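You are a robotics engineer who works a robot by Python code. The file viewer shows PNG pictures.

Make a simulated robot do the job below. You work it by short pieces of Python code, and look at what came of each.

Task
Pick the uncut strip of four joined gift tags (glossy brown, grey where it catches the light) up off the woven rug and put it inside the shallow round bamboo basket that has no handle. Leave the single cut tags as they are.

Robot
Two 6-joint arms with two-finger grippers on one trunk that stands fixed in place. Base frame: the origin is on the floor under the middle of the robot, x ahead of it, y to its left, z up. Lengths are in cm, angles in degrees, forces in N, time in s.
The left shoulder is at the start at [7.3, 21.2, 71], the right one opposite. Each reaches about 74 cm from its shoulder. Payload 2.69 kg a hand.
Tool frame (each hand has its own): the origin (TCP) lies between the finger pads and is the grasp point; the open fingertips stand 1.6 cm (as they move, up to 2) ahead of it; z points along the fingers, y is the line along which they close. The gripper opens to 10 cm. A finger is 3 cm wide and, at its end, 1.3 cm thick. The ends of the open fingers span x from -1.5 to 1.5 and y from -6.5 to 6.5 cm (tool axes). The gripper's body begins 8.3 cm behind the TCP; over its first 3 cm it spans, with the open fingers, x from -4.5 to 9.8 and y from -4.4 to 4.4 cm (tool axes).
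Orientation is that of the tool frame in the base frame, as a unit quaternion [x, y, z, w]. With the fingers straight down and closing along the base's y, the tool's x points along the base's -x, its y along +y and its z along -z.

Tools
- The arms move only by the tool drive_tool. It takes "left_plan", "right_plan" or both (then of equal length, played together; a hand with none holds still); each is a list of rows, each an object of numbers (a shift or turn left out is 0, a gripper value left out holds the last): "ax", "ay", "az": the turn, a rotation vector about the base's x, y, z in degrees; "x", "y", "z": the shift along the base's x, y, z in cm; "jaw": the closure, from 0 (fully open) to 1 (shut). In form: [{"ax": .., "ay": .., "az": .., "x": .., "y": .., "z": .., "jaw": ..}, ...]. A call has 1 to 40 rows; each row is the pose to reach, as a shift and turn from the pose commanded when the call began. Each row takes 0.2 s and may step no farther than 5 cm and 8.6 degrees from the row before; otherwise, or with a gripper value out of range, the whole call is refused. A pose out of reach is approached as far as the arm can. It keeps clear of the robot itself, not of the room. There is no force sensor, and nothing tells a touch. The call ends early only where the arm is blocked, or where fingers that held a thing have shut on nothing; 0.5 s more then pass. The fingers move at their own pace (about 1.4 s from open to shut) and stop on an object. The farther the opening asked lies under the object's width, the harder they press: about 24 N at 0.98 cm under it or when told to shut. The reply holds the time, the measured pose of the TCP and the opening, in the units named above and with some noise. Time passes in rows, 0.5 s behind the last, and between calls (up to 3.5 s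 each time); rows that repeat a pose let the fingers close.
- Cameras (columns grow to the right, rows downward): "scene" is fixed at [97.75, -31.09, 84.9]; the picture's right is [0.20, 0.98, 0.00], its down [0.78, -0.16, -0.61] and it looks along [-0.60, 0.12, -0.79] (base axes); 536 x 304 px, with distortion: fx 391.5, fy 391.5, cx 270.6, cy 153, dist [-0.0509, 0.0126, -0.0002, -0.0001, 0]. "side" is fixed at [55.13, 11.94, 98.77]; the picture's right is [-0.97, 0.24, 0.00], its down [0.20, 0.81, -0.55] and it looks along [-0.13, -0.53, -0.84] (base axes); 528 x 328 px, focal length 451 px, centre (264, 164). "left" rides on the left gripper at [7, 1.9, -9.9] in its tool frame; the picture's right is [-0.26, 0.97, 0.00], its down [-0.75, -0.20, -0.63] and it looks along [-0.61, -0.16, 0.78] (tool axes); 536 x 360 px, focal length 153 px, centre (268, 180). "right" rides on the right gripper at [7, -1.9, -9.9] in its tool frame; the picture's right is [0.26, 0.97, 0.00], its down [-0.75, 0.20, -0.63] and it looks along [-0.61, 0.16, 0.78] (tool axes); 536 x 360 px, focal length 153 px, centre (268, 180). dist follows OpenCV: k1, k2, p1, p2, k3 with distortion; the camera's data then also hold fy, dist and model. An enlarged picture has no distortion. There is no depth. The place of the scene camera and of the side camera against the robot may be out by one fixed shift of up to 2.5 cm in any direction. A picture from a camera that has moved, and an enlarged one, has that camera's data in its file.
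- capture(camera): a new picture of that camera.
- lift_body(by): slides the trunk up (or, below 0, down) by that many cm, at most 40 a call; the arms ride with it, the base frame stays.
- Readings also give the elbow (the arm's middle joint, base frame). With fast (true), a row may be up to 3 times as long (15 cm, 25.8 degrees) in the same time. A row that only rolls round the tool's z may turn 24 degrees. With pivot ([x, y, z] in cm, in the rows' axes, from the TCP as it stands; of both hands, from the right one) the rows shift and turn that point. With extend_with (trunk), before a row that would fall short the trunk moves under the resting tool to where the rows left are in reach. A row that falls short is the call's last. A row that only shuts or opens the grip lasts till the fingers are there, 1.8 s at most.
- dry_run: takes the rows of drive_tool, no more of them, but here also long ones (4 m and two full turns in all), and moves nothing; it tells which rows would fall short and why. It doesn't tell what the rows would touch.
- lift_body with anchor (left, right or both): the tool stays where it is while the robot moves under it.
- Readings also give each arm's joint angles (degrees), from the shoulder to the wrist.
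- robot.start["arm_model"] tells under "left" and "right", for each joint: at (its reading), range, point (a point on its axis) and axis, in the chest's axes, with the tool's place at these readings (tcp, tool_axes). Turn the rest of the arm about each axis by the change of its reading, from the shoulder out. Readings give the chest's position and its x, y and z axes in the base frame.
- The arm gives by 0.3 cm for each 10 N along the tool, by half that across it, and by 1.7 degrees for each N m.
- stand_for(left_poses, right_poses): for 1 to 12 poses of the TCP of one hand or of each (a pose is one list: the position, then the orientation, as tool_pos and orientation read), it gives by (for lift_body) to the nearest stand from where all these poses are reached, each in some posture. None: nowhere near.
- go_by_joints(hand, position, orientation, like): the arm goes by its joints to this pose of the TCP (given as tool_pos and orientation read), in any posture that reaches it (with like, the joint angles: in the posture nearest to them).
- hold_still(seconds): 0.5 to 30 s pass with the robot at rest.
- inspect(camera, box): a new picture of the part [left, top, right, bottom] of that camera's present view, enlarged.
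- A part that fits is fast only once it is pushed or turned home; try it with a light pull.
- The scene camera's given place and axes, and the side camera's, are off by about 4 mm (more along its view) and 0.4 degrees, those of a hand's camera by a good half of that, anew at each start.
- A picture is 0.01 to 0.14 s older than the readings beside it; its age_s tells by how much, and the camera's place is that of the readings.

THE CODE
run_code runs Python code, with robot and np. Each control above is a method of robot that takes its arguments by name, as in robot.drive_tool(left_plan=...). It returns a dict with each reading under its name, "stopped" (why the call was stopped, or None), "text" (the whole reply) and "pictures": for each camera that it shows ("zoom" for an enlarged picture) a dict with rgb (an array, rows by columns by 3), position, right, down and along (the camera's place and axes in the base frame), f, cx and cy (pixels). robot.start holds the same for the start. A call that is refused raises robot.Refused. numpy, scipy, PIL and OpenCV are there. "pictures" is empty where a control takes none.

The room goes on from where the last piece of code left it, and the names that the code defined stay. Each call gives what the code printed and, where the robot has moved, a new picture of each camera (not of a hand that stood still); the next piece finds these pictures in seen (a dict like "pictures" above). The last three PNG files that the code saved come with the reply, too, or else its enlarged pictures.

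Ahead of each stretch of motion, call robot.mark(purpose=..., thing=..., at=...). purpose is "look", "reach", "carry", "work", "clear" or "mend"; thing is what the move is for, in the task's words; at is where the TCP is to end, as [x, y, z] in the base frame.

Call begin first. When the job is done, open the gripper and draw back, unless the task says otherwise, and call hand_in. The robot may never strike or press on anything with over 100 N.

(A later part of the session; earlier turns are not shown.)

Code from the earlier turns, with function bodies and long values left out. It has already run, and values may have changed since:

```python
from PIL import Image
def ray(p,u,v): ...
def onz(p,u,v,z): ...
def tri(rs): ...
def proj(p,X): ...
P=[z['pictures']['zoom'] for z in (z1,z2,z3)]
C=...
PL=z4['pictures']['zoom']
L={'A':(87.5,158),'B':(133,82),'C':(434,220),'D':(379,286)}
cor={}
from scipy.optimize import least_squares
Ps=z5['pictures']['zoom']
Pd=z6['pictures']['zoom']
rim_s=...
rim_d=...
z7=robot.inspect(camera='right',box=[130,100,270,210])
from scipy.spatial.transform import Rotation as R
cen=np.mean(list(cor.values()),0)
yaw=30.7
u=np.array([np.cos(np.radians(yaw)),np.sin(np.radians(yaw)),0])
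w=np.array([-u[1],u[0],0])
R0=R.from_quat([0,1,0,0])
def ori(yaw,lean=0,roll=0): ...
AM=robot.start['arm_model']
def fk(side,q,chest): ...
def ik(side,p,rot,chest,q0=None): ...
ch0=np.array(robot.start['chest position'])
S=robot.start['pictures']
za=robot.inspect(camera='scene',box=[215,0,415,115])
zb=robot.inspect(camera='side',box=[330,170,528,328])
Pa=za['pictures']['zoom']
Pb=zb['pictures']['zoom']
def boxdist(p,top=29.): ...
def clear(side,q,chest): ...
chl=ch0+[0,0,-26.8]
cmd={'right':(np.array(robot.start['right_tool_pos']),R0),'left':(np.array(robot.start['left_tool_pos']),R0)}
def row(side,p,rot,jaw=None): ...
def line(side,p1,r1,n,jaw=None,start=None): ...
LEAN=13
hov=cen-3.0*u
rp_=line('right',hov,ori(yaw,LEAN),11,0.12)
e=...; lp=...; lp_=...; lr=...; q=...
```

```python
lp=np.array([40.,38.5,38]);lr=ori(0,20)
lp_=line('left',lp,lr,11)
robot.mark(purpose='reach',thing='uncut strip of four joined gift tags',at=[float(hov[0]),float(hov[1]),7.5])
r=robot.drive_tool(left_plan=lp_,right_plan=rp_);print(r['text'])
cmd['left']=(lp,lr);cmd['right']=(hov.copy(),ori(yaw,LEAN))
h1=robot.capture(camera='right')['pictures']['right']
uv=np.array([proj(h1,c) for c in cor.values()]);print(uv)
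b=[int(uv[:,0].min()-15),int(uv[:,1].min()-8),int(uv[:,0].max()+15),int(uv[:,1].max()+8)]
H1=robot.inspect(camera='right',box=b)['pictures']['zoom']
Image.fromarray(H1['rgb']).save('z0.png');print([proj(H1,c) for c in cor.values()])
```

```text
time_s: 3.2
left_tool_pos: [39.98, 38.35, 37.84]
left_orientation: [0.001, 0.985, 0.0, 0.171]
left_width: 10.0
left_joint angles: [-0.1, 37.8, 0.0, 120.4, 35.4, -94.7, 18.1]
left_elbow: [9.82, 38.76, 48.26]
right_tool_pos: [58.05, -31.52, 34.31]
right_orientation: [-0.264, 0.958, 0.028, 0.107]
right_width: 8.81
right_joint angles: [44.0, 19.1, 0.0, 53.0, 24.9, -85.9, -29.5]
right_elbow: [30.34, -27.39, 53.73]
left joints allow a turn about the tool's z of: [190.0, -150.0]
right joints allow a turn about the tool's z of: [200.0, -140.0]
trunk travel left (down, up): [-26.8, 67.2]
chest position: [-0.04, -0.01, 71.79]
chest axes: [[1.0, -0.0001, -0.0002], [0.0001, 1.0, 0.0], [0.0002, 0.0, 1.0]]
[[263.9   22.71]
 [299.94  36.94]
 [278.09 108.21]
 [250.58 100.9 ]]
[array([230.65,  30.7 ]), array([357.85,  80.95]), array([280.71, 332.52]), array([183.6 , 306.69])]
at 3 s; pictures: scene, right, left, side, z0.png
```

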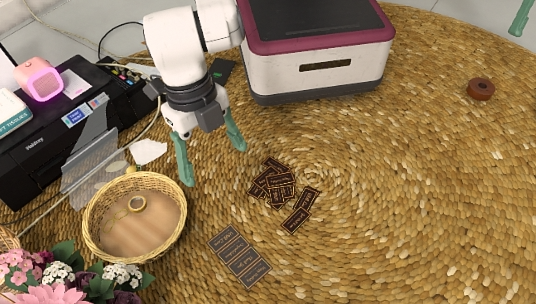

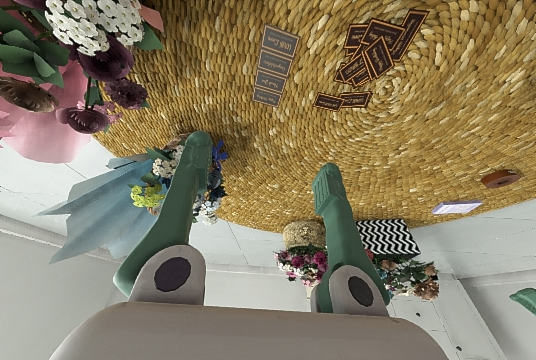

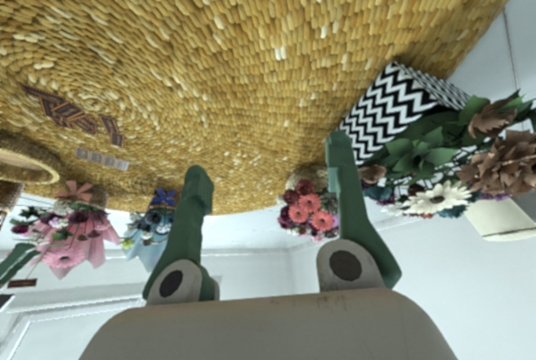

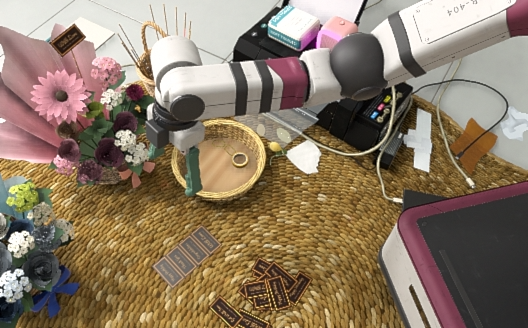

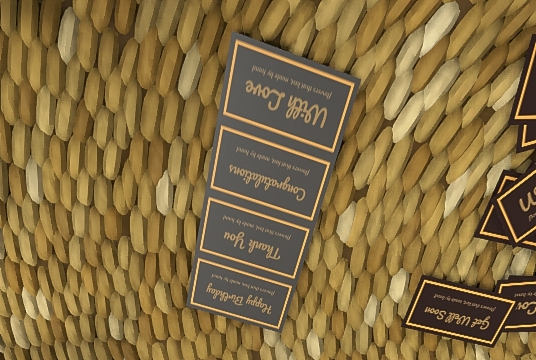

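```python
r=robot.lift_body(by=-26.7);print(r['text'])
H2=robot.capture(camera='right')['pictures']['right']
uv=np.array([proj(H2,c) for c in cor.values()]);print(uv)
b=[int(uv[:,0].min()-25),int(uv[:,1].min()-8),int(uv[:,0].max()+25),int(uv[:,1].max()+8)]
H2=robot.inspect(camera='right',box=b)['pictures']['zoom']
Image.fromarray(H2['rgb']).resize((1072,720),Image.LANCZOS).save('z0.png');print([proj(H2,c)*2 for c in cor.values()])
```

```text
time_s: 6.8
left_tool_pos: [40.09, 38.55, 11.38]
left_orientation: [0.001, 0.985, 0.0, 0.171]
left_width: 10.0
left_joint angles: [0.1, 38.1, 0.0, 120.4, 35.6, -94.7, 18.2]
left_elbow: [9.68, 39.1, 21.8]
right_tool_pos: [57.99, -31.49, 7.71]
right_orientation: [-0.262, 0.959, 0.029, 0.108]
right_width: 8.81
right_joint angles: [43.8, 19.2, 0.0, 53.2, 24.9, -85.9, -29.5]
right_elbow: [29.95, -27.5, 27.08]
trunk travel left (down, up): [-0.1, 93.9]
chest position: [-0.02, 0.04, 45.18]
chest axes: [[1.0, 0.0, -0.0002], [0.0, 1.0, 0.0], [0.0002, 0.0, 1.0]]
[[241.1   70.15]
 [323.54  97.79]
 [276.07 189.36]
 [229.05 180.76]]
[array([349.91,  43.5 ]), array([789.62, 190.92]), array([536.45, 679.33]), array([285.66, 633.45])]
at 7 s; pictures: scene, right, left, side, z0.png
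```

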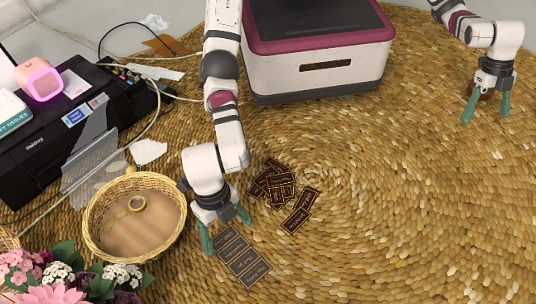

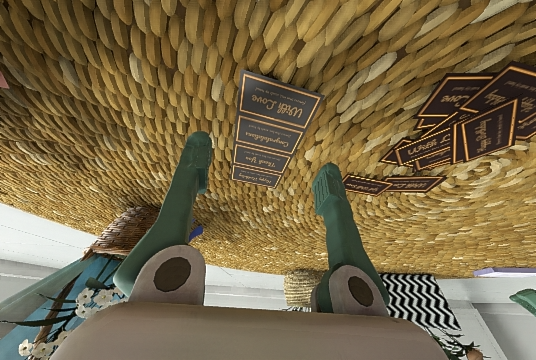

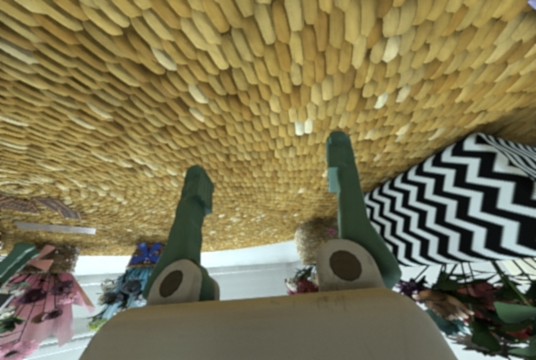

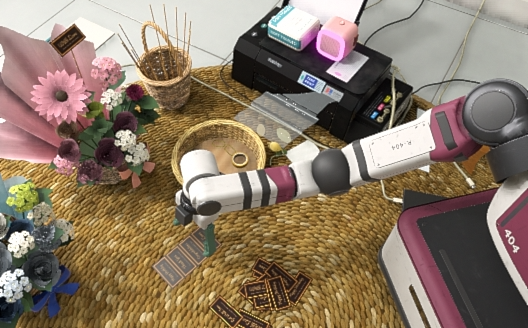

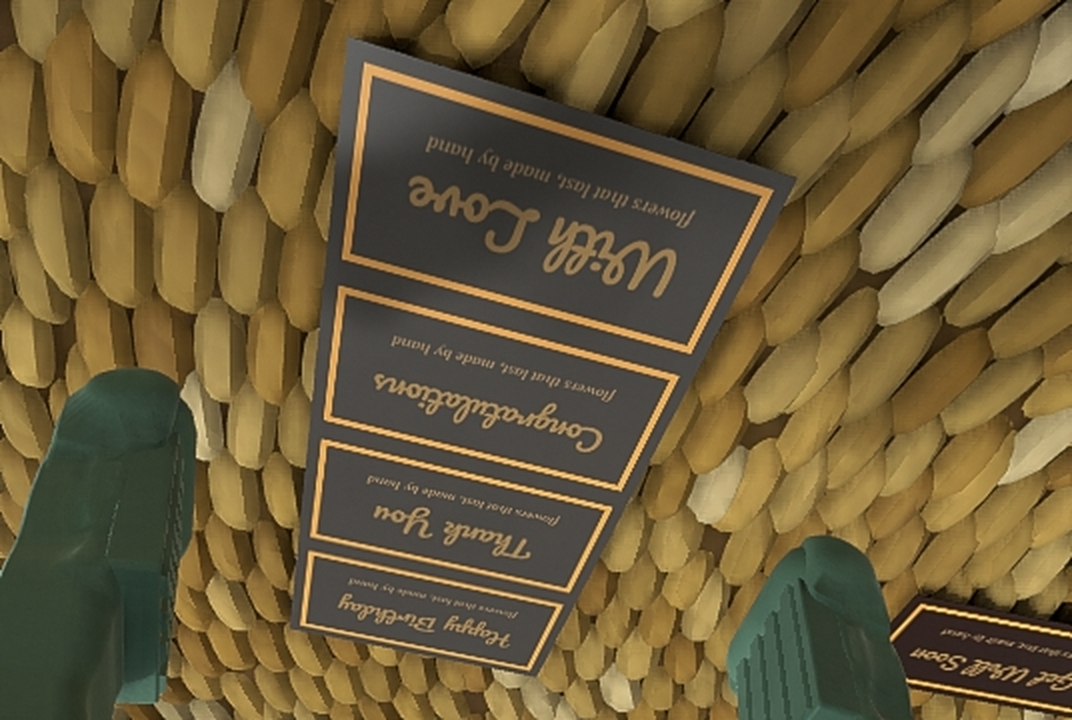

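```python
c2={'A':(349/2,39/2),'B':(796/2,178/2),'C':(538/2,677/2),'D':(290/2,629/2)}
c1={'A':(232,32),'B':(361,80),'C':(281,333),'D':(186,308)}
cor2={}
for k in C:
    print(k,tri([ray(H2,*c2[k]),ray(H1,*c1[k]),ray(P[2],*C[k][2])]),tri([ray(H2,*c2[k]),ray(H1,*c1[k])]),tri([ray(H2,*c2[k]),ray(PL,*L[k])]))
    cor2[k]=onz(H2,*c2[k],1.28)
print(cor2);cen2=np.mean(list(cor2.values()),0);print(cen2,(cen2-cen)@w)
for a,b in ('AD','BC'): d=cor2[b]-cor2[a];print(np.degrees(np.arctan2(d[1],d[0])),np.linalg.norm(d))
print(np.linalg.norm(cor2['A']-cor2['B']))
za=robot.inspect(camera='left',box=[8,205,108,250])
zb=robot.inspect(camera='scene',box=[190,200,280,290])
for i,z in enumerate([za,zb]):
    p=z['pictures']['zoom']
    Image.fromarray(p['rgb']).resize((p['rgb'].shape[1]*2,p['rgb'].shape[0]*2),Image.LANCZOS).save(f'z{i}.png')
```

```text
A (array([ 56.06, -36.96,   1.39]), [0.06, 0.08, 0.03]) (array([ 56.12, -36.94,   1.1 ]), [0.06, 0.06]) (array([ 56.08, -37.01,   1.22]), [0.0, 0.0])
B (array([ 52.31, -30.73,   1.58]), [0.16, 0.13, 0.08]) (array([ 52.32, -30.45,   0.65]), [0.0, 0.0]) (array([ 52.32, -30.68,   1.16]), [0.03, 0.03])
C (array([ 64.94, -23.11,   1.43]), [0.14, 0.04, 0.14]) (array([ 65.02, -22.97,   1.15]), [0.01, 0.01]) (array([ 64.87, -23.07,   1.23]), [0.06, 0.06])
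D (array([ 68.89, -29.37,   1.32]), [0.11, 0.11, 0.15]) (array([ 69.  , -29.25,   1.07]), [0.05, 0.05]) (array([ 68.8 , -29.43,   1.33]), [0.06, 0.06])
{'A': array([ 56.06, -37.01,   1.28]), 'B': array([ 52.27, -30.75,   1.28]), 'C': array([ 64.89, -23.09,   1.28]), 'D': array([ 68.77, -29.42,   1.28])}
[ 60.5  -30.07   1.28] 0.025954138596729386
30.860502900764104 14.798386496646627
31.28412743532631 14.765832064608686
7.314876795730132
at 7 s; pictures: z0.png, z1.png
```

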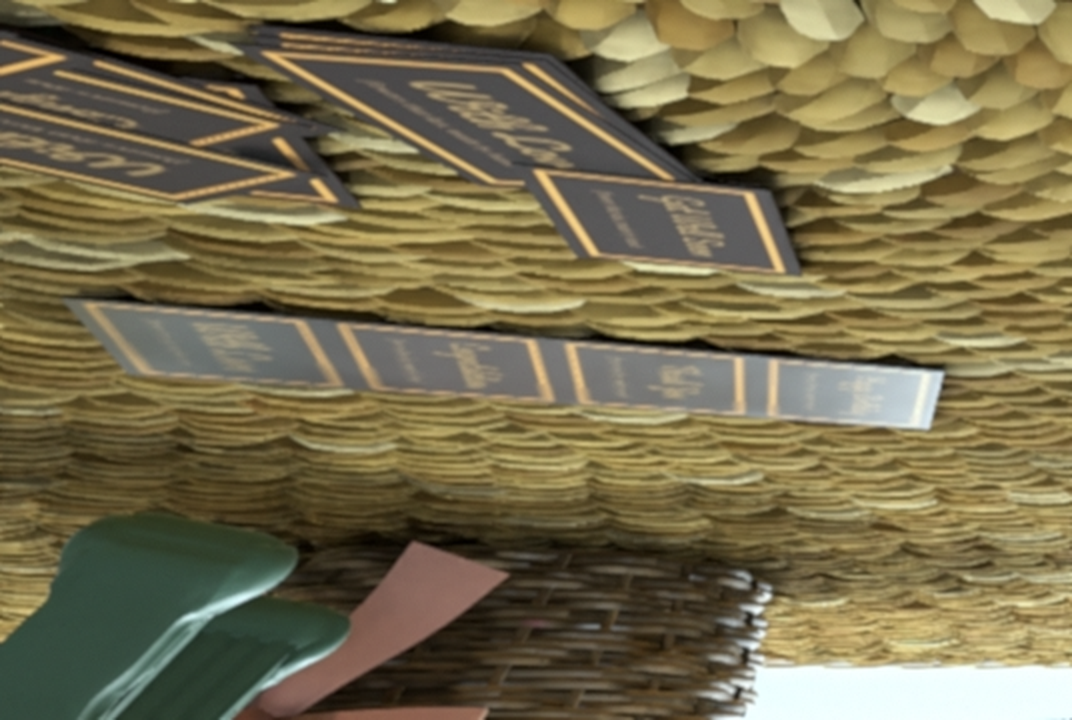

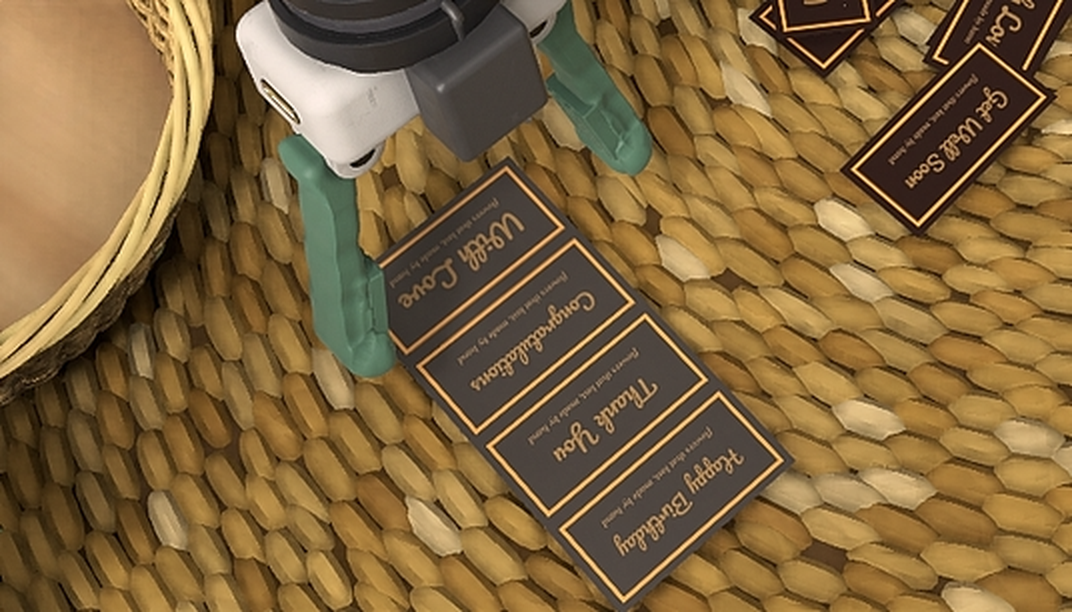

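```python
cmd['right']=(np.array([hov[0],hov[1],7.7]),ori(yaw,LEAN))
def go(p,rot=None,n=4,jaw=None,side='right'):
    rot=rot or cmd[side][1]
    rows=line(side,p,rot,n,jaw)
    r=robot.drive_tool(**{side+'_plan':rows});cmd[side]=(np.array(p,float),rot)
    rep(r,side);return r
def rep(r,side='right'):
    e=(R.from_quat(r[side+'_orientation'])*cmd[side][1].inv()).as_rotvec(degrees=True)
    print(r['time_s'],'stopped',r['stopped'],'cmd',cmd[side][0],'pos',r[side+'_tool_pos'],'rot err',e,'w',r[side+'_width'],'chest',r['chest position'])
def shots(boxr=[175,95,375,235],boxl=[8,200,108,245]):
    out=[]
    for i,(c,b) in enumerate((('right',boxr),('left',boxl))):
        p=robot.inspect(camera=c,box=b)['pictures']['zoom'];out.append(p)
        Image.fromarray(p['rgb']).resize((p['rgb'].shape[1]*2,p['rgb'].shape[0]*2),Image.LANCZOS).save(f'z{i}.png')
    return out
g=np.array([hov[0],hov[1],2.85])
robot.mark(purpose='reach',thing='uncut strip of four joined gift tags',at=g.tolist())
r=go(g,ori(31,LEAN),n=6,jaw=0.19)
sh=shots()
```

```text
8.5 stopped None cmd [ 58.02 -31.57   2.85] pos [58.0, -31.39, 2.79] rot err [-0.15  0.32  0.29] w 8.05 chest [-0.03, 0.04, 45.18]
at 8 s; pictures: scene, right, side, z0.png, z1.png
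```

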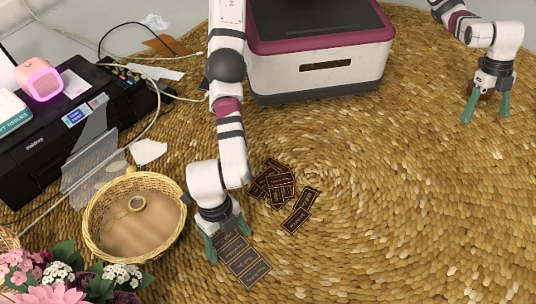

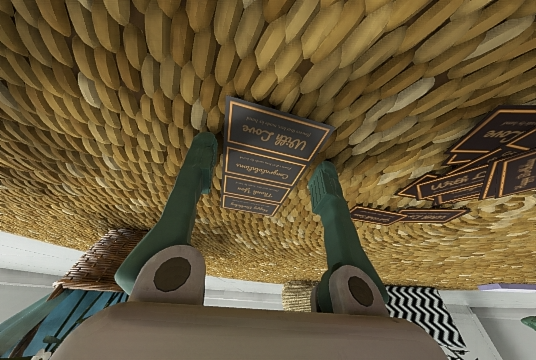

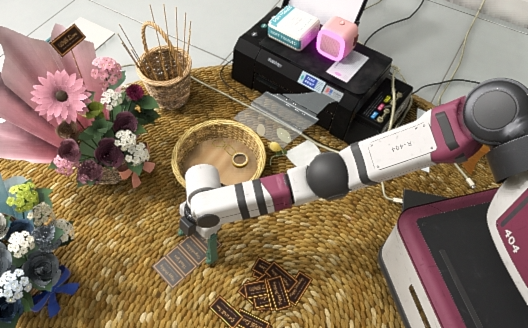

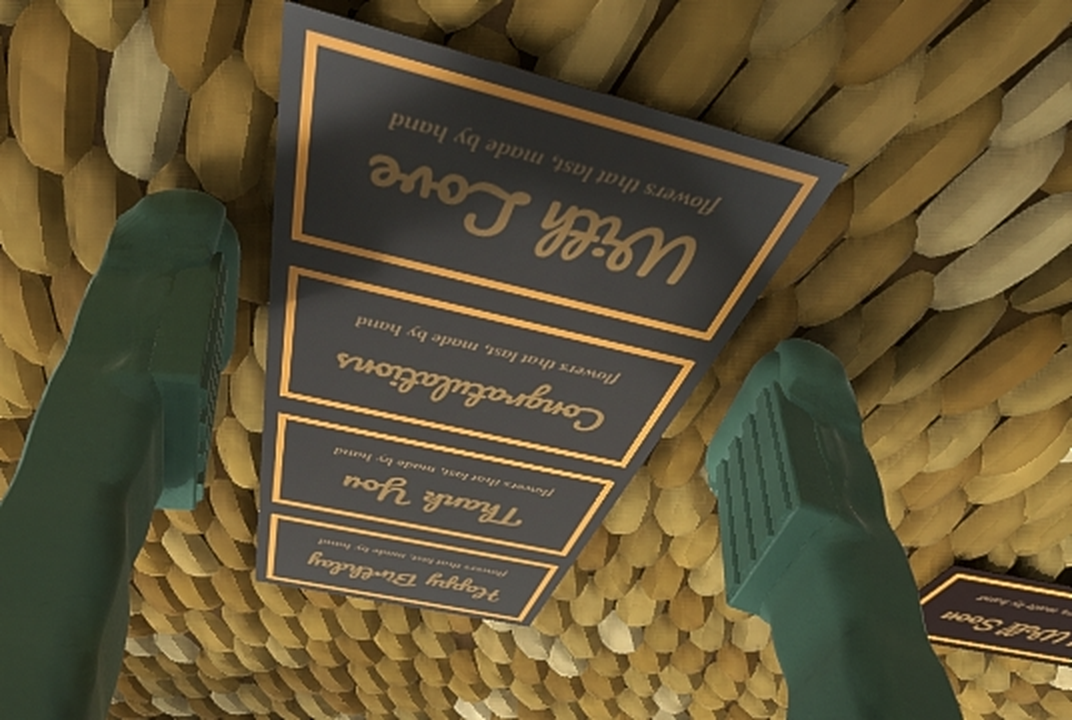

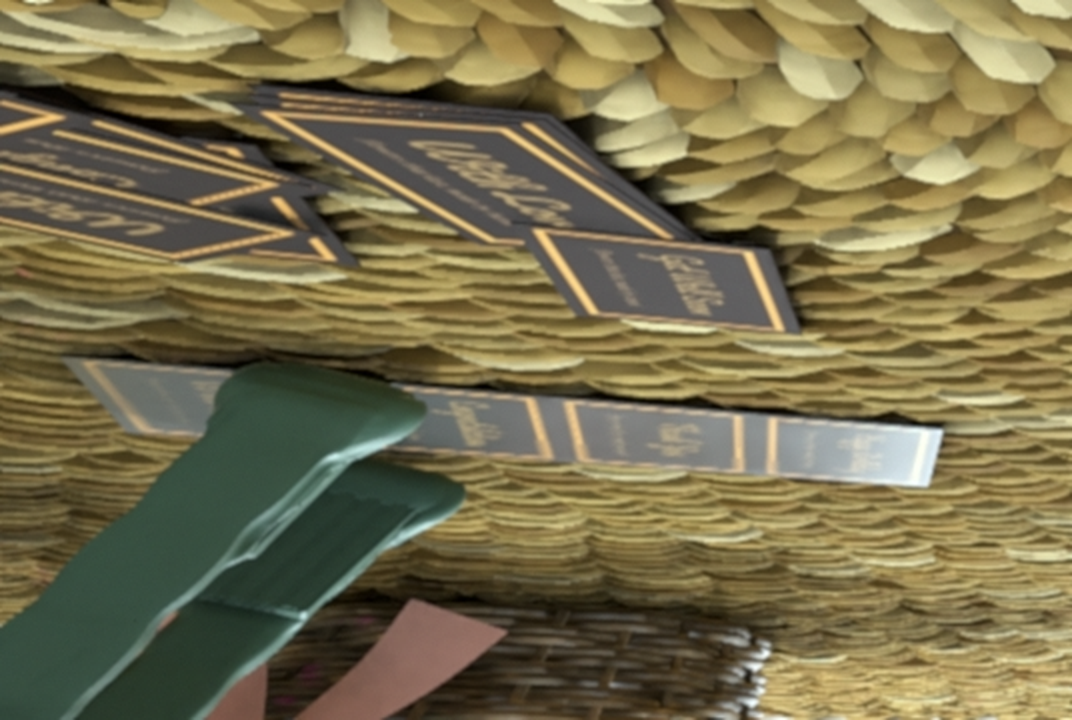

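```python
tcp=np.array(r['right_tool_pos'])
def onw(p,uu,vv,lat,ref=None):
    ref=tcp if ref is None else ref
    o,d=ray(p,uu,vv);t=((ref-o)@w+lat)/(d@w);X=o+d*t;return np.array([(X-ref)@u,lat,X[2]])
pl=sh[1]
for lat in (4.4,4.7,5.0):print('near tip',onw(pl,275/2,362/2,lat),onw(pl,400/2,385/2,lat),onw(pl,218/2,385/2,lat),onw(pl,427/2,408/2,lat))
print('far tip',onw(pl,440/2,474/2,-4.6),onw(pl,360/2,459/2,-4.6))
print('card',onw(pl,62/2,356/2,3.67,cen2),onw(pl,943/2,428/2,3.67,cen2),onw(pl,930/2,487/2,-3.67,cen2),onw(pl,125/2,432/2,-3.67,cen2))
pr=sh[0]
for k,uv in dict(A=(285,1),B=(850,164),C=(531,626),D=(256,580)).items():
    print(k,tri([ray(pr,uv[0]/2,uv[1]/2),ray(H2,*c2[k]),ray(H1,*c1[k])]),onz(pr,uv[0]/2,uv[1]/2,1.2))
```

```text
near tip [-1.47  4.4   1.01] [0.54 4.4  1.3 ] [-2.03  4.4   1.65] [1.17 4.4  1.8 ]
near tip [-1.42  4.7   1.08] [0.59 4.7  1.37] [-1.96  4.7   1.72] [1.22 4.7  1.87]
near tip [-1.36  5.    1.15] [0.64 5.   1.45] [-1.9   5.    1.79] [1.27 5.   1.94]
far tip [ 0.68 -4.6   1.5 ] [-0.82 -4.6   1.23]
card [-7.37  3.67  1.08] [7.38 3.67 1.05] [ 7.49 -3.67  1.14] [-7.39 -3.67  1.11]
A (array([ 56.13, -36.99,   1.07]), [0.09, 0.02, 0.11]) [ 56.07 -37.09   1.2 ]
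B (array([ 52.3 , -30.49,   0.82]), [0.04, 0.04, 0.02]) [ 52.23 -30.73   1.2 ]
C (array([ 65.02, -22.98,   1.17]), [0.01, 0.02, 0.01]) [ 65.   -23.03   1.2 ]
D (array([ 69.  , -29.3 ,   1.11]), [0.08, 0.02, 0.09]) [ 68.9  -29.43   1.2 ]
at 8 s; pictures: none, as the robot has not moved
```

```python
g=np.array([hov[0]+0.05,hov[1]-0.1,2.35])
robot.mark(purpose='reach',thing='uncut strip of four joined gift tags',at=g.tolist())
r=go(g,n=2)
sh=shots(boxr=[175,90,375,230],boxl=[15,212,65,240])
```

```text
9.2 stopped None cmd [ 58.07 -31.67   2.35] pos [57.9, -31.58, 2.82] rot err [-0.19  0.56  0.05] w 8.19 chest [-0.15, 0.05, 45.16]
at 9 s; pictures: scene, side, z0.png, z1.png
```

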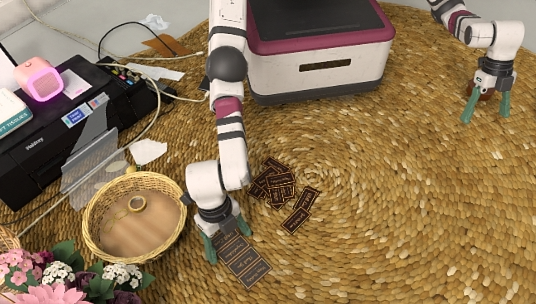

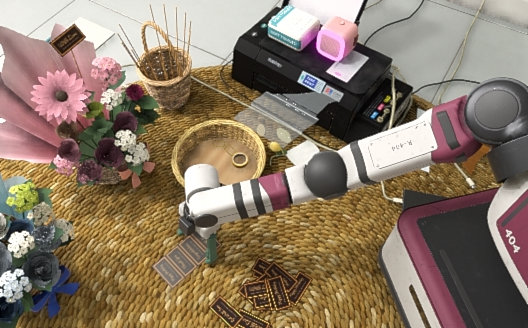

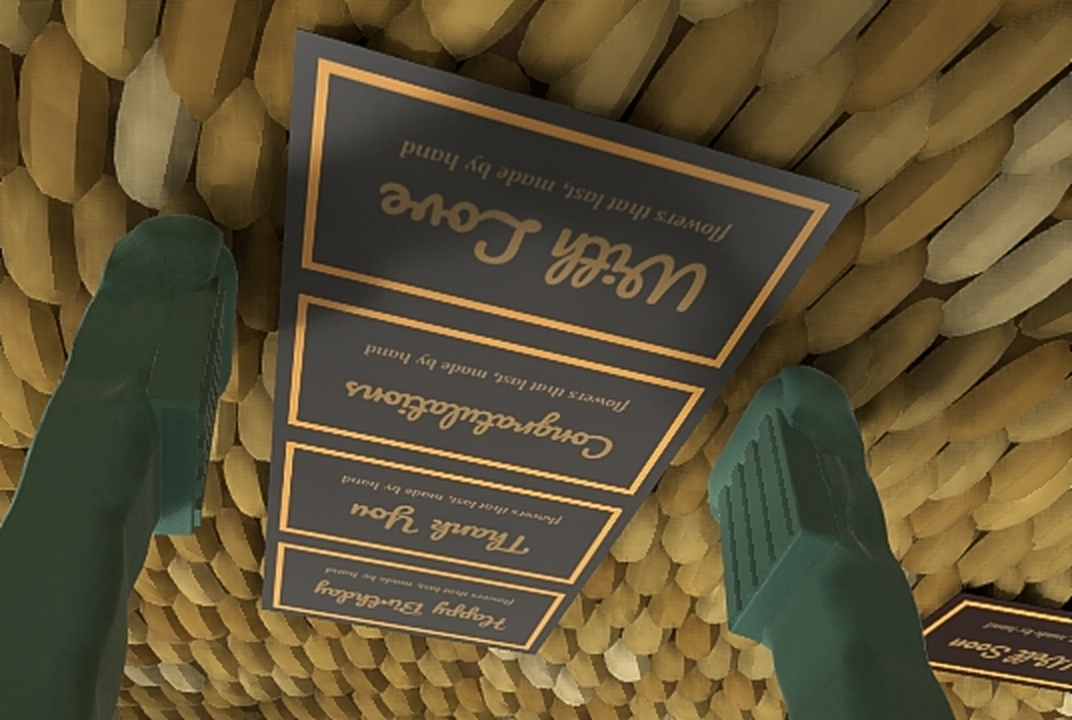

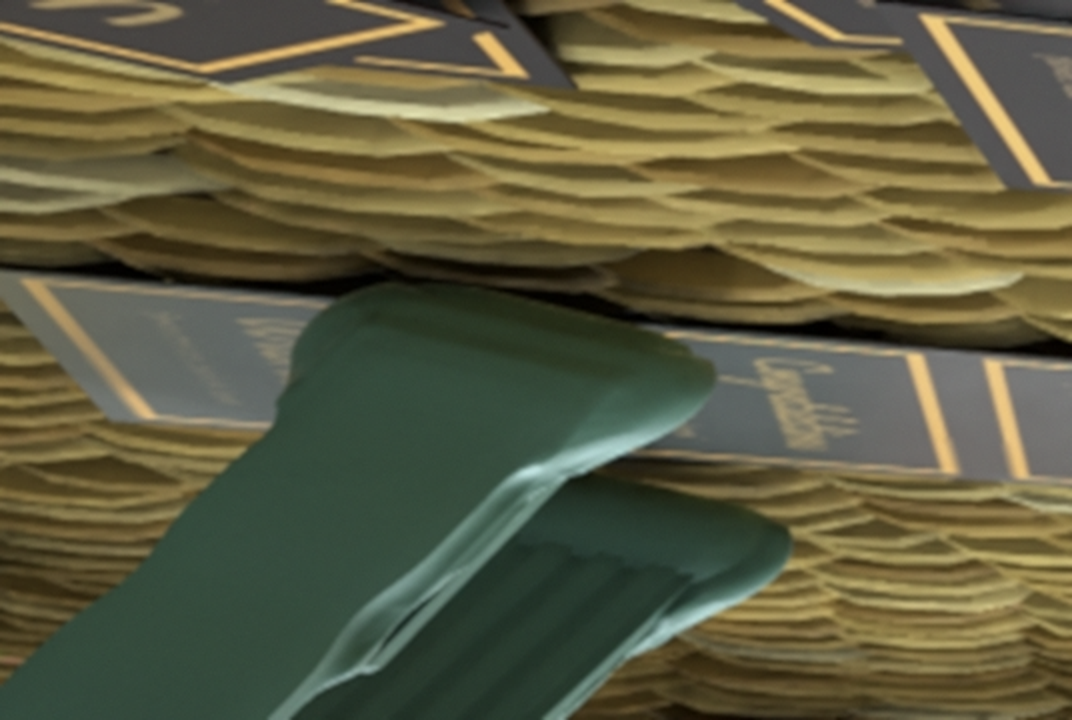

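```python
r=robot.drive_tool(right_plan=[dict(jaw=0.45)]);rep(r)
sh=shots(boxr=[175,90,375,230],boxl=[8,205,108,250])
```

```text
10.5 stopped None cmd [ 58.07 -31.67   2.35] pos [58.13, -31.46, 2.95] rot err [-0.11  0.21  0.18] w 5.79 chest [-0.14, 0.05, 45.15]
at 11 s; pictures: scene, right, side, z0.png, z1.png
```

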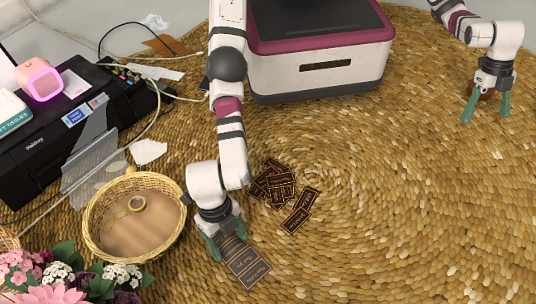

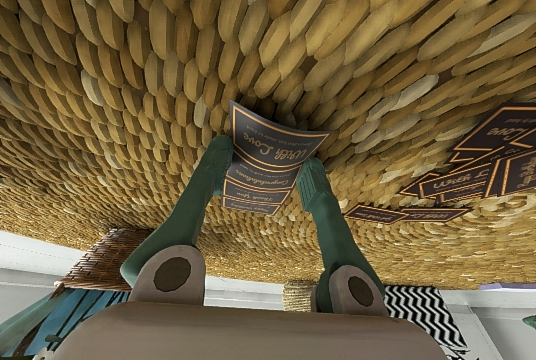

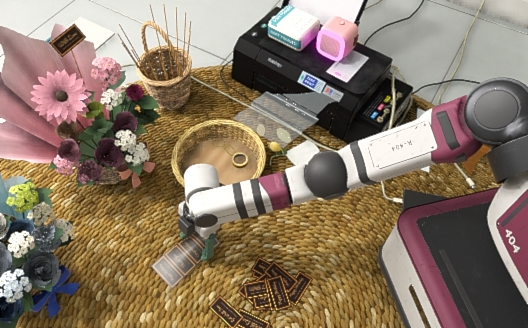

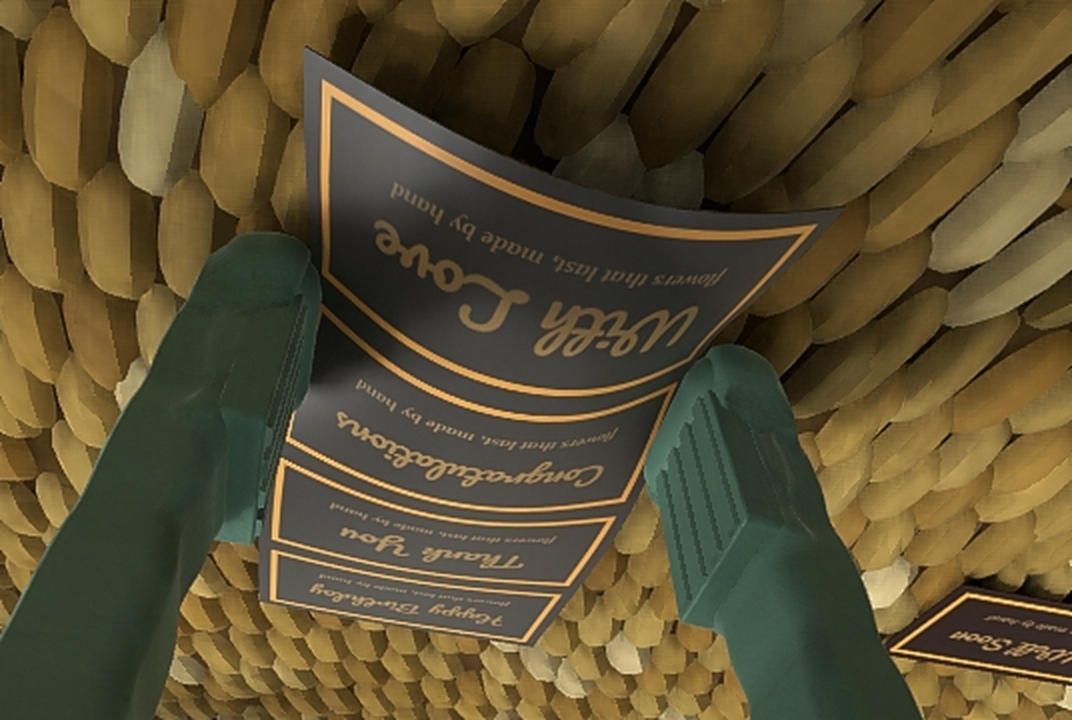

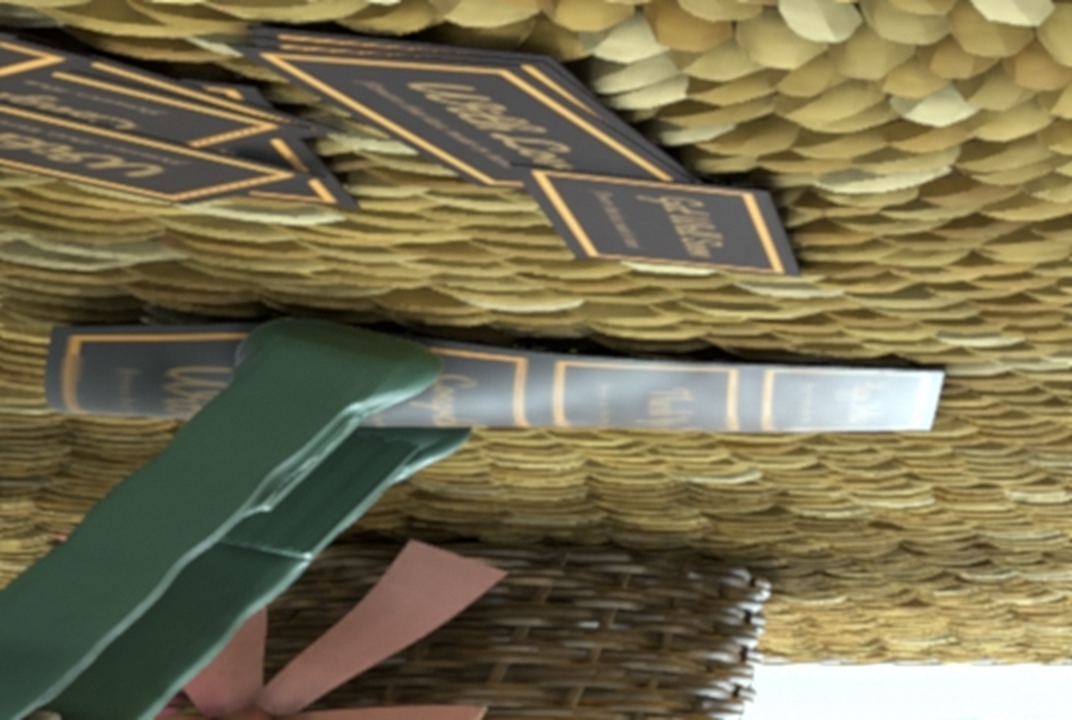

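```python
r=robot.drive_tool(right_plan=[dict(jaw=0.69)]);rep(r)
sh=shots(boxr=[175,90,375,230],boxl=[8,205,108,250])
p=robot.inspect(camera='scene',box=[190,215,280,290])['pictures']['zoom']
Image.fromarray(p['rgb']).resize((p['rgb'].shape[1]*2,p['rgb'].shape[0]*2),Image.LANCZOS).save('z2.png')
```

```text
11.9 stopped None cmd [ 58.07 -31.67   2.35] pos [58.17, -31.51, 2.92] rot err [ 0.12 -0.2   0.18] w 3.32 chest [-0.13, 0.04, 45.15]
at 12 s; pictures: scene, right, side, z0.png, z1.png, z2.png
```

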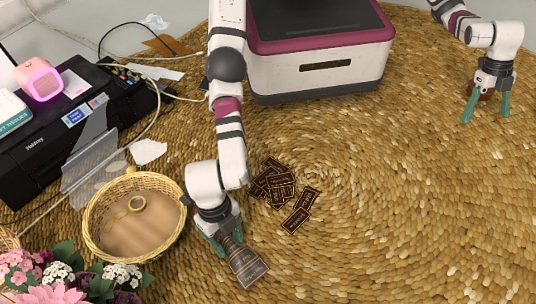

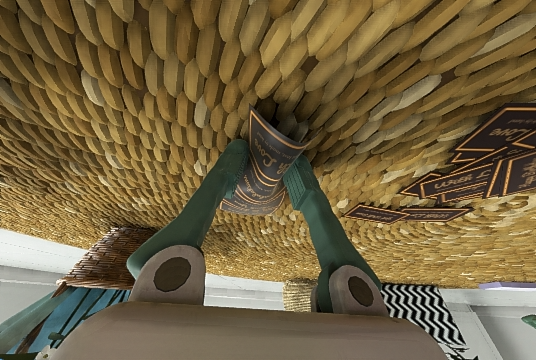

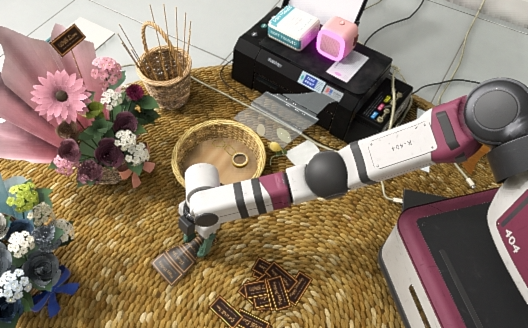

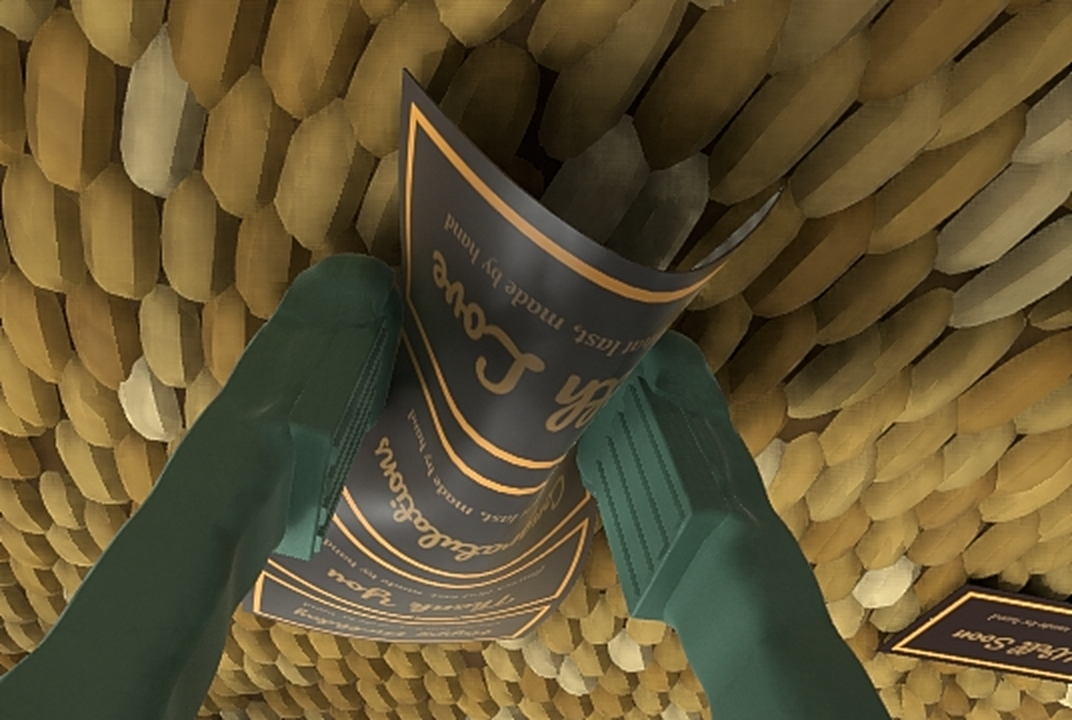

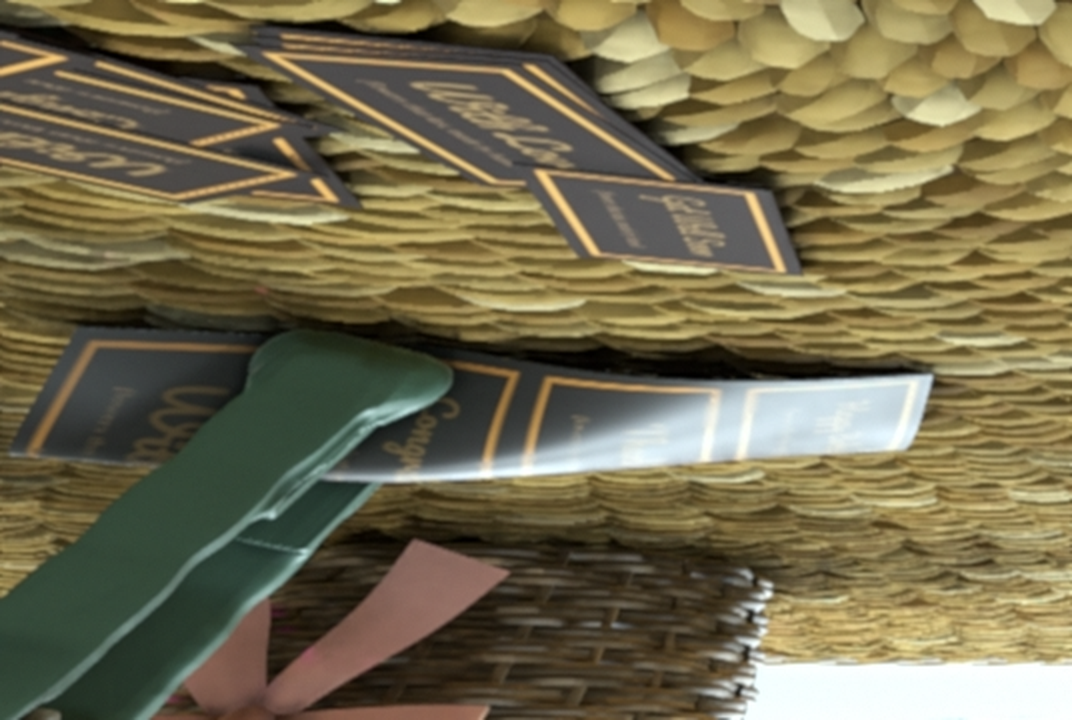

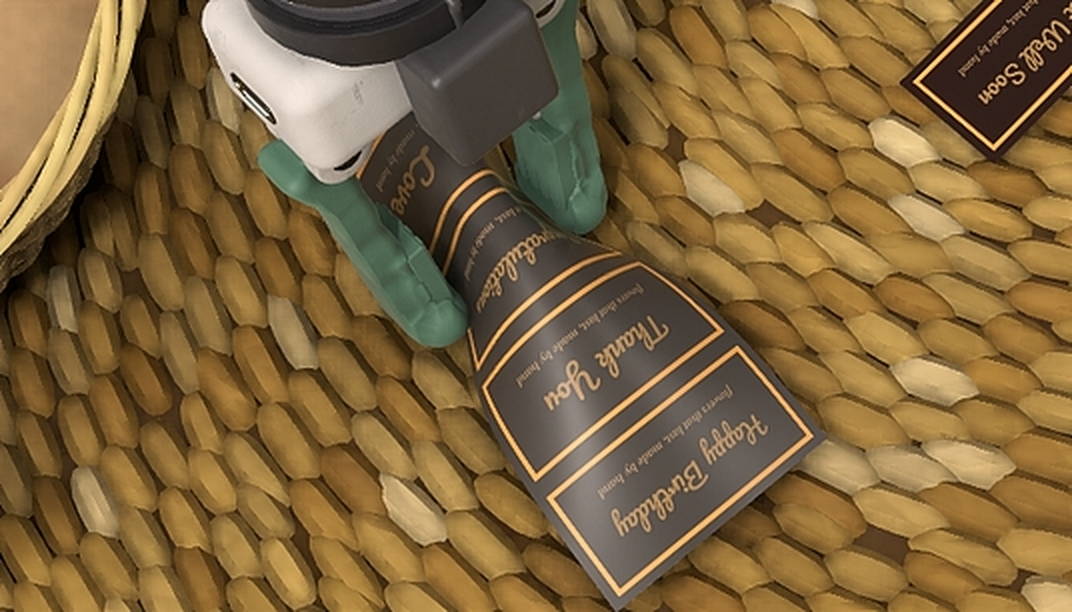

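```python
r=robot.drive_tool(right_plan=[dict(jaw=0.83)]);rep(r)
sh=shots(boxr=[175,90,375,230],boxl=[0,205,100,250])
p=robot.inspect(camera='scene',box=[190,215,280,290])['pictures']['zoom']
Image.fromarray(p['rgb']).resize((p['rgb'].shape[1]*2,p['rgb'].shape[0]*2),Image.LANCZOS).save('z2.png')
```

```text
13.1 stopped None cmd [ 58.07 -31.67   2.35] pos [58.03, -31.38, 2.87] rot err [-0.1  -0.26  0.15] w 1.93 chest [-0.12, 0.04, 45.14]
at 13 s; pictures: scene, right, side, z0.png, z1.png, z2.png
```

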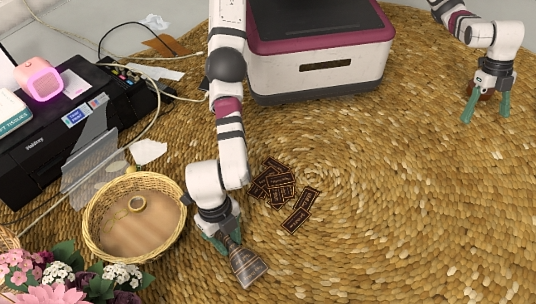

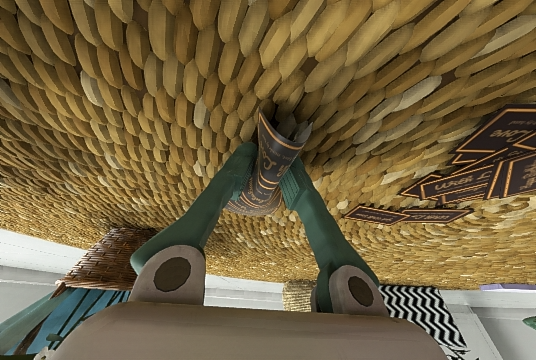

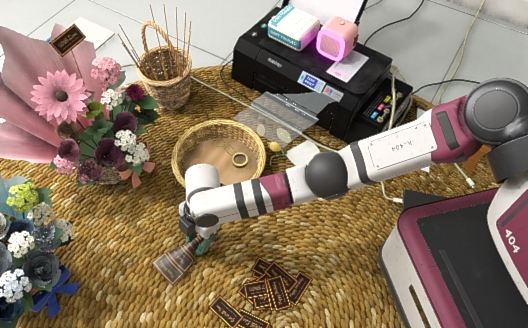

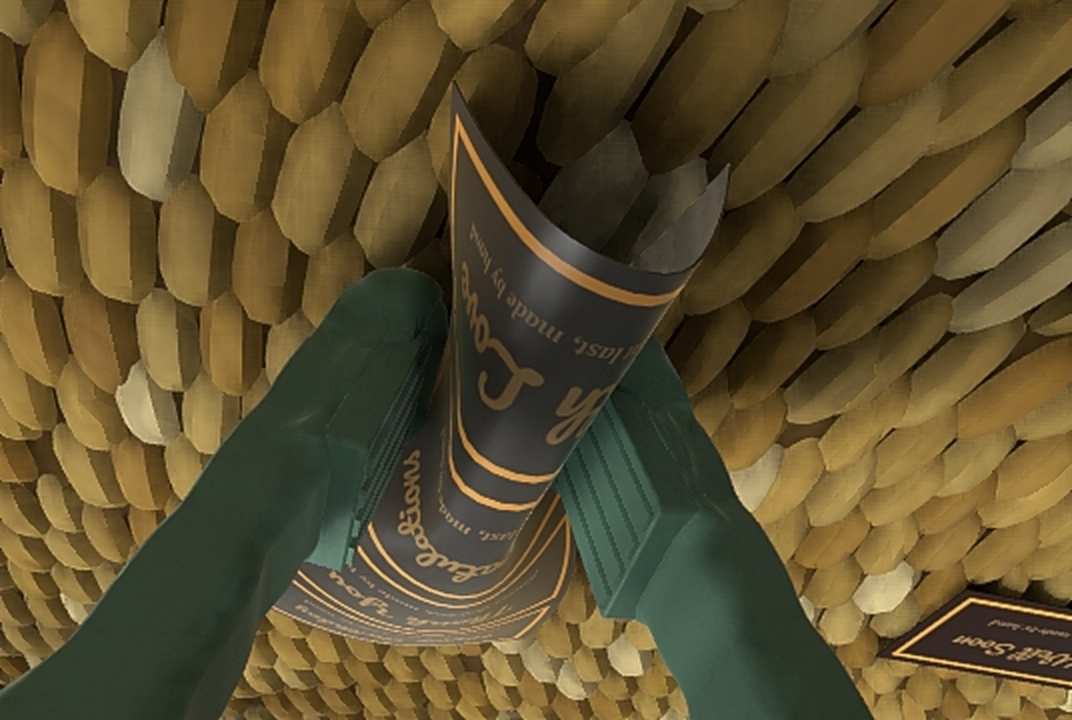

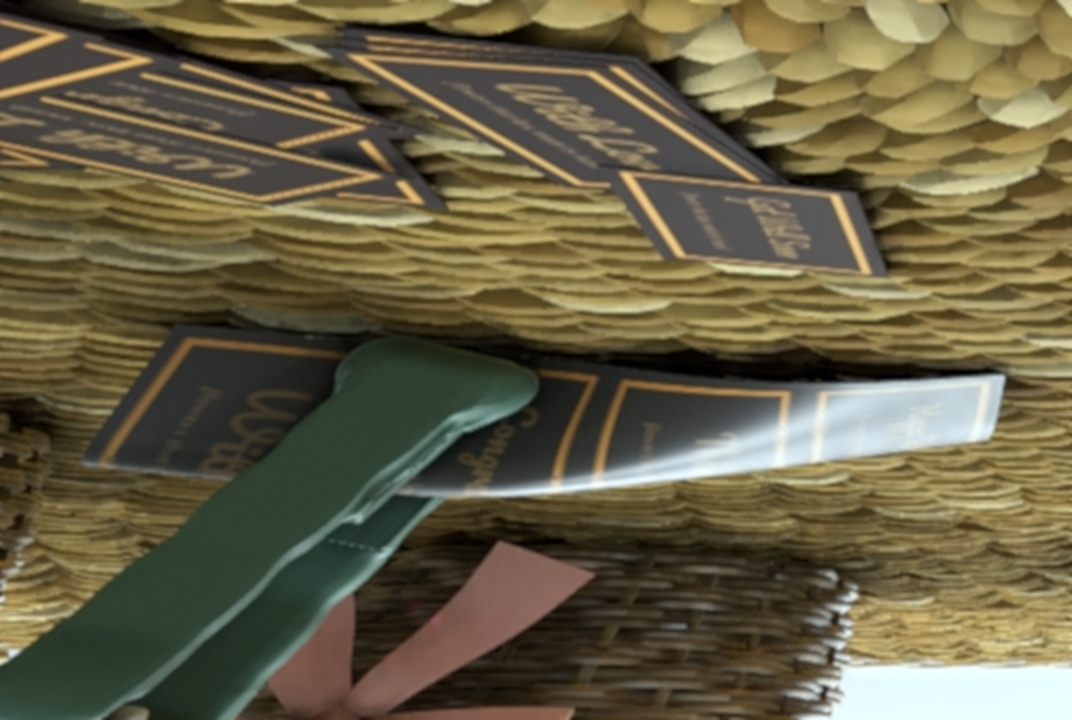

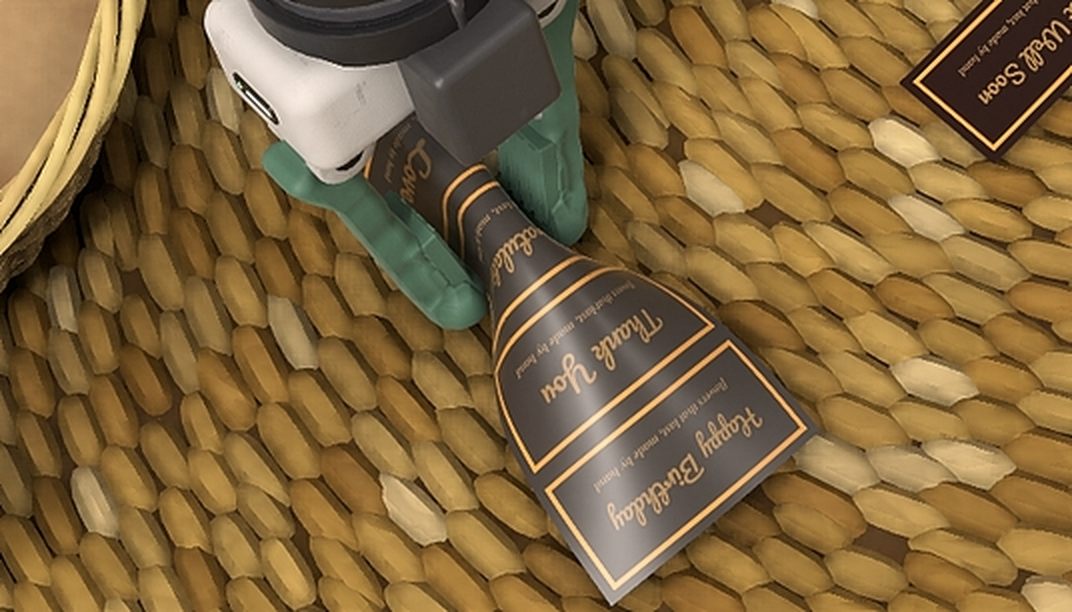

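```python
# correct the fixed cameras by the strip's known corners
def shift(p,uvs):
    A=np.zeros((3,3));b=np.zeros(3)
    for k,uv in uvs.items():
        o,d=ray(p,*uv);M=np.eye(3)-np.outer(d,d);X=cor2[k].copy();X[2]=1.15
        A+=M;b+=M@(X-o)
    return np.linalg.solve(A+0.2*np.eye(3),b+0.2*np.array([-1.6,.5,-.6]))
ds=shift(P[0],{k:v[0] for k,v in C.items()});dd=shift(P[1],{k:v[1] for k,v in C.items()});print(ds,dd)
def fx(p,d):q=dict(p);q['position']=p['position']+d;return q
Ps2,Pd2=fx(Ps,ds),fx(Pd,dd)
Pr=z7['pictures']['zoom']
rim_r=[(96,140),(108,98),(150,65),(215,52),(290,64),(360,105),(405,160),(418,215),(402,270),(350,310),(290,320),(145,255),(112,205)]
def res(q,sets):return np.concatenate([[np.linalg.norm(onz(p,*uv,q[2])[:2]-q[:2])-q[3] for uv in r_] for p,r_ in sets])
s=least_squares(res,[49,-51,7,11.6],args=([(Ps2,rim_s),(Pd2,rim_d),(Pr,rim_r)],));print('rim',s.x,abs(s.fun).max())
fl_s=[(175,195),(190,140),(230,100),(290,78),(345,85),(385,120),(195,245)]
fl_d=[(143,200),(155,150),(195,112),(260,92),(330,102),(372,135),(388,185)]
s2=least_squares(res,[49,-51,2,9.6],args=([(Ps2,fl_s),(Pd2,fl_d)],));print('floor',s2.x,abs(s2.fun).max())
print('tape',tri([ray(Ps2,275,113),ray(Pd2,329,159)]))
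print('bands',tri([ray(Ps2,233,143),ray(Pd2,297,132)]),tri([ray(Ps2,199,174),ray(Pd2,260,110)]))
Sc,Sd=fx(S['scene'],ds),fx(S['side'],dd)
print('white flowers',tri([ray(Sc,122,273),ray(Sd,133,148)]),tri([ray(h1,85,22),ray(Sd,133,148)]))
print('ribbon',tri([ray(S['right'],208,205),ray(Sd,137,185)]),tri([ray(S['right'],195,197),ray(Sd,154,166)]))
```

```text
[-1.38  0.92 -0.68] [-2.07  0.08 -0.47]
rim [ 48.8  -51.37   6.78  11.68] 0.36921794239729877
floor [ 48.61 -51.47   1.68   9.54] 0.3418180708423275
tape (array([ 43.41, -52.11,   2.83]), [0.08, 0.08])
bands (array([ 45.19, -56.07,   1.75]), [0.15, 0.15]) (array([ 47.65, -59.01,   1.58]), [0.12, 0.12])
white flowers (array([ 67.03, -50.62,  17.65]), [0.14, 0.14]) (array([ 67.03, -49.9 ,  19.76]), [0.87, 0.87])
ribbon (array([ 69.67, -50.48,   2.32]), [0.28, 0.28]) (array([ 64.82, -54.14,   3.82]), [0.17, 0.17])
at 13 s; pictures: none, as the robot has not moved
```

```python
robot.mark(purpose='carry',thing='uncut strip of four joined gift tags',at=[48.7,-47.9,4.1])
r=go([56.0,-32.5,11.5],n=9)
sh=shots(boxr=[175,90,375,230],boxl=[0,215,110,285])
p=robot.inspect(camera='scene',box=[180,190,280,290])['pictures']['zoom']
Image.fromarray(p['rgb']).resize((p['rgb'].shape[1]*2,p['rgb'].shape[0]*2),Image.LANCZOS).save('z2.png')
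```

```text
15.9 stopped None cmd [ 56.  -32.5  11.5] pos [56.23, -32.28, 11.34] rot err [-0.02 -0.12  0.17] w 1.78 chest [0.07, -0.06, 45.15]
at 16 s; pictures: scene, right, side, z0.png, z1.png, z2.png
```

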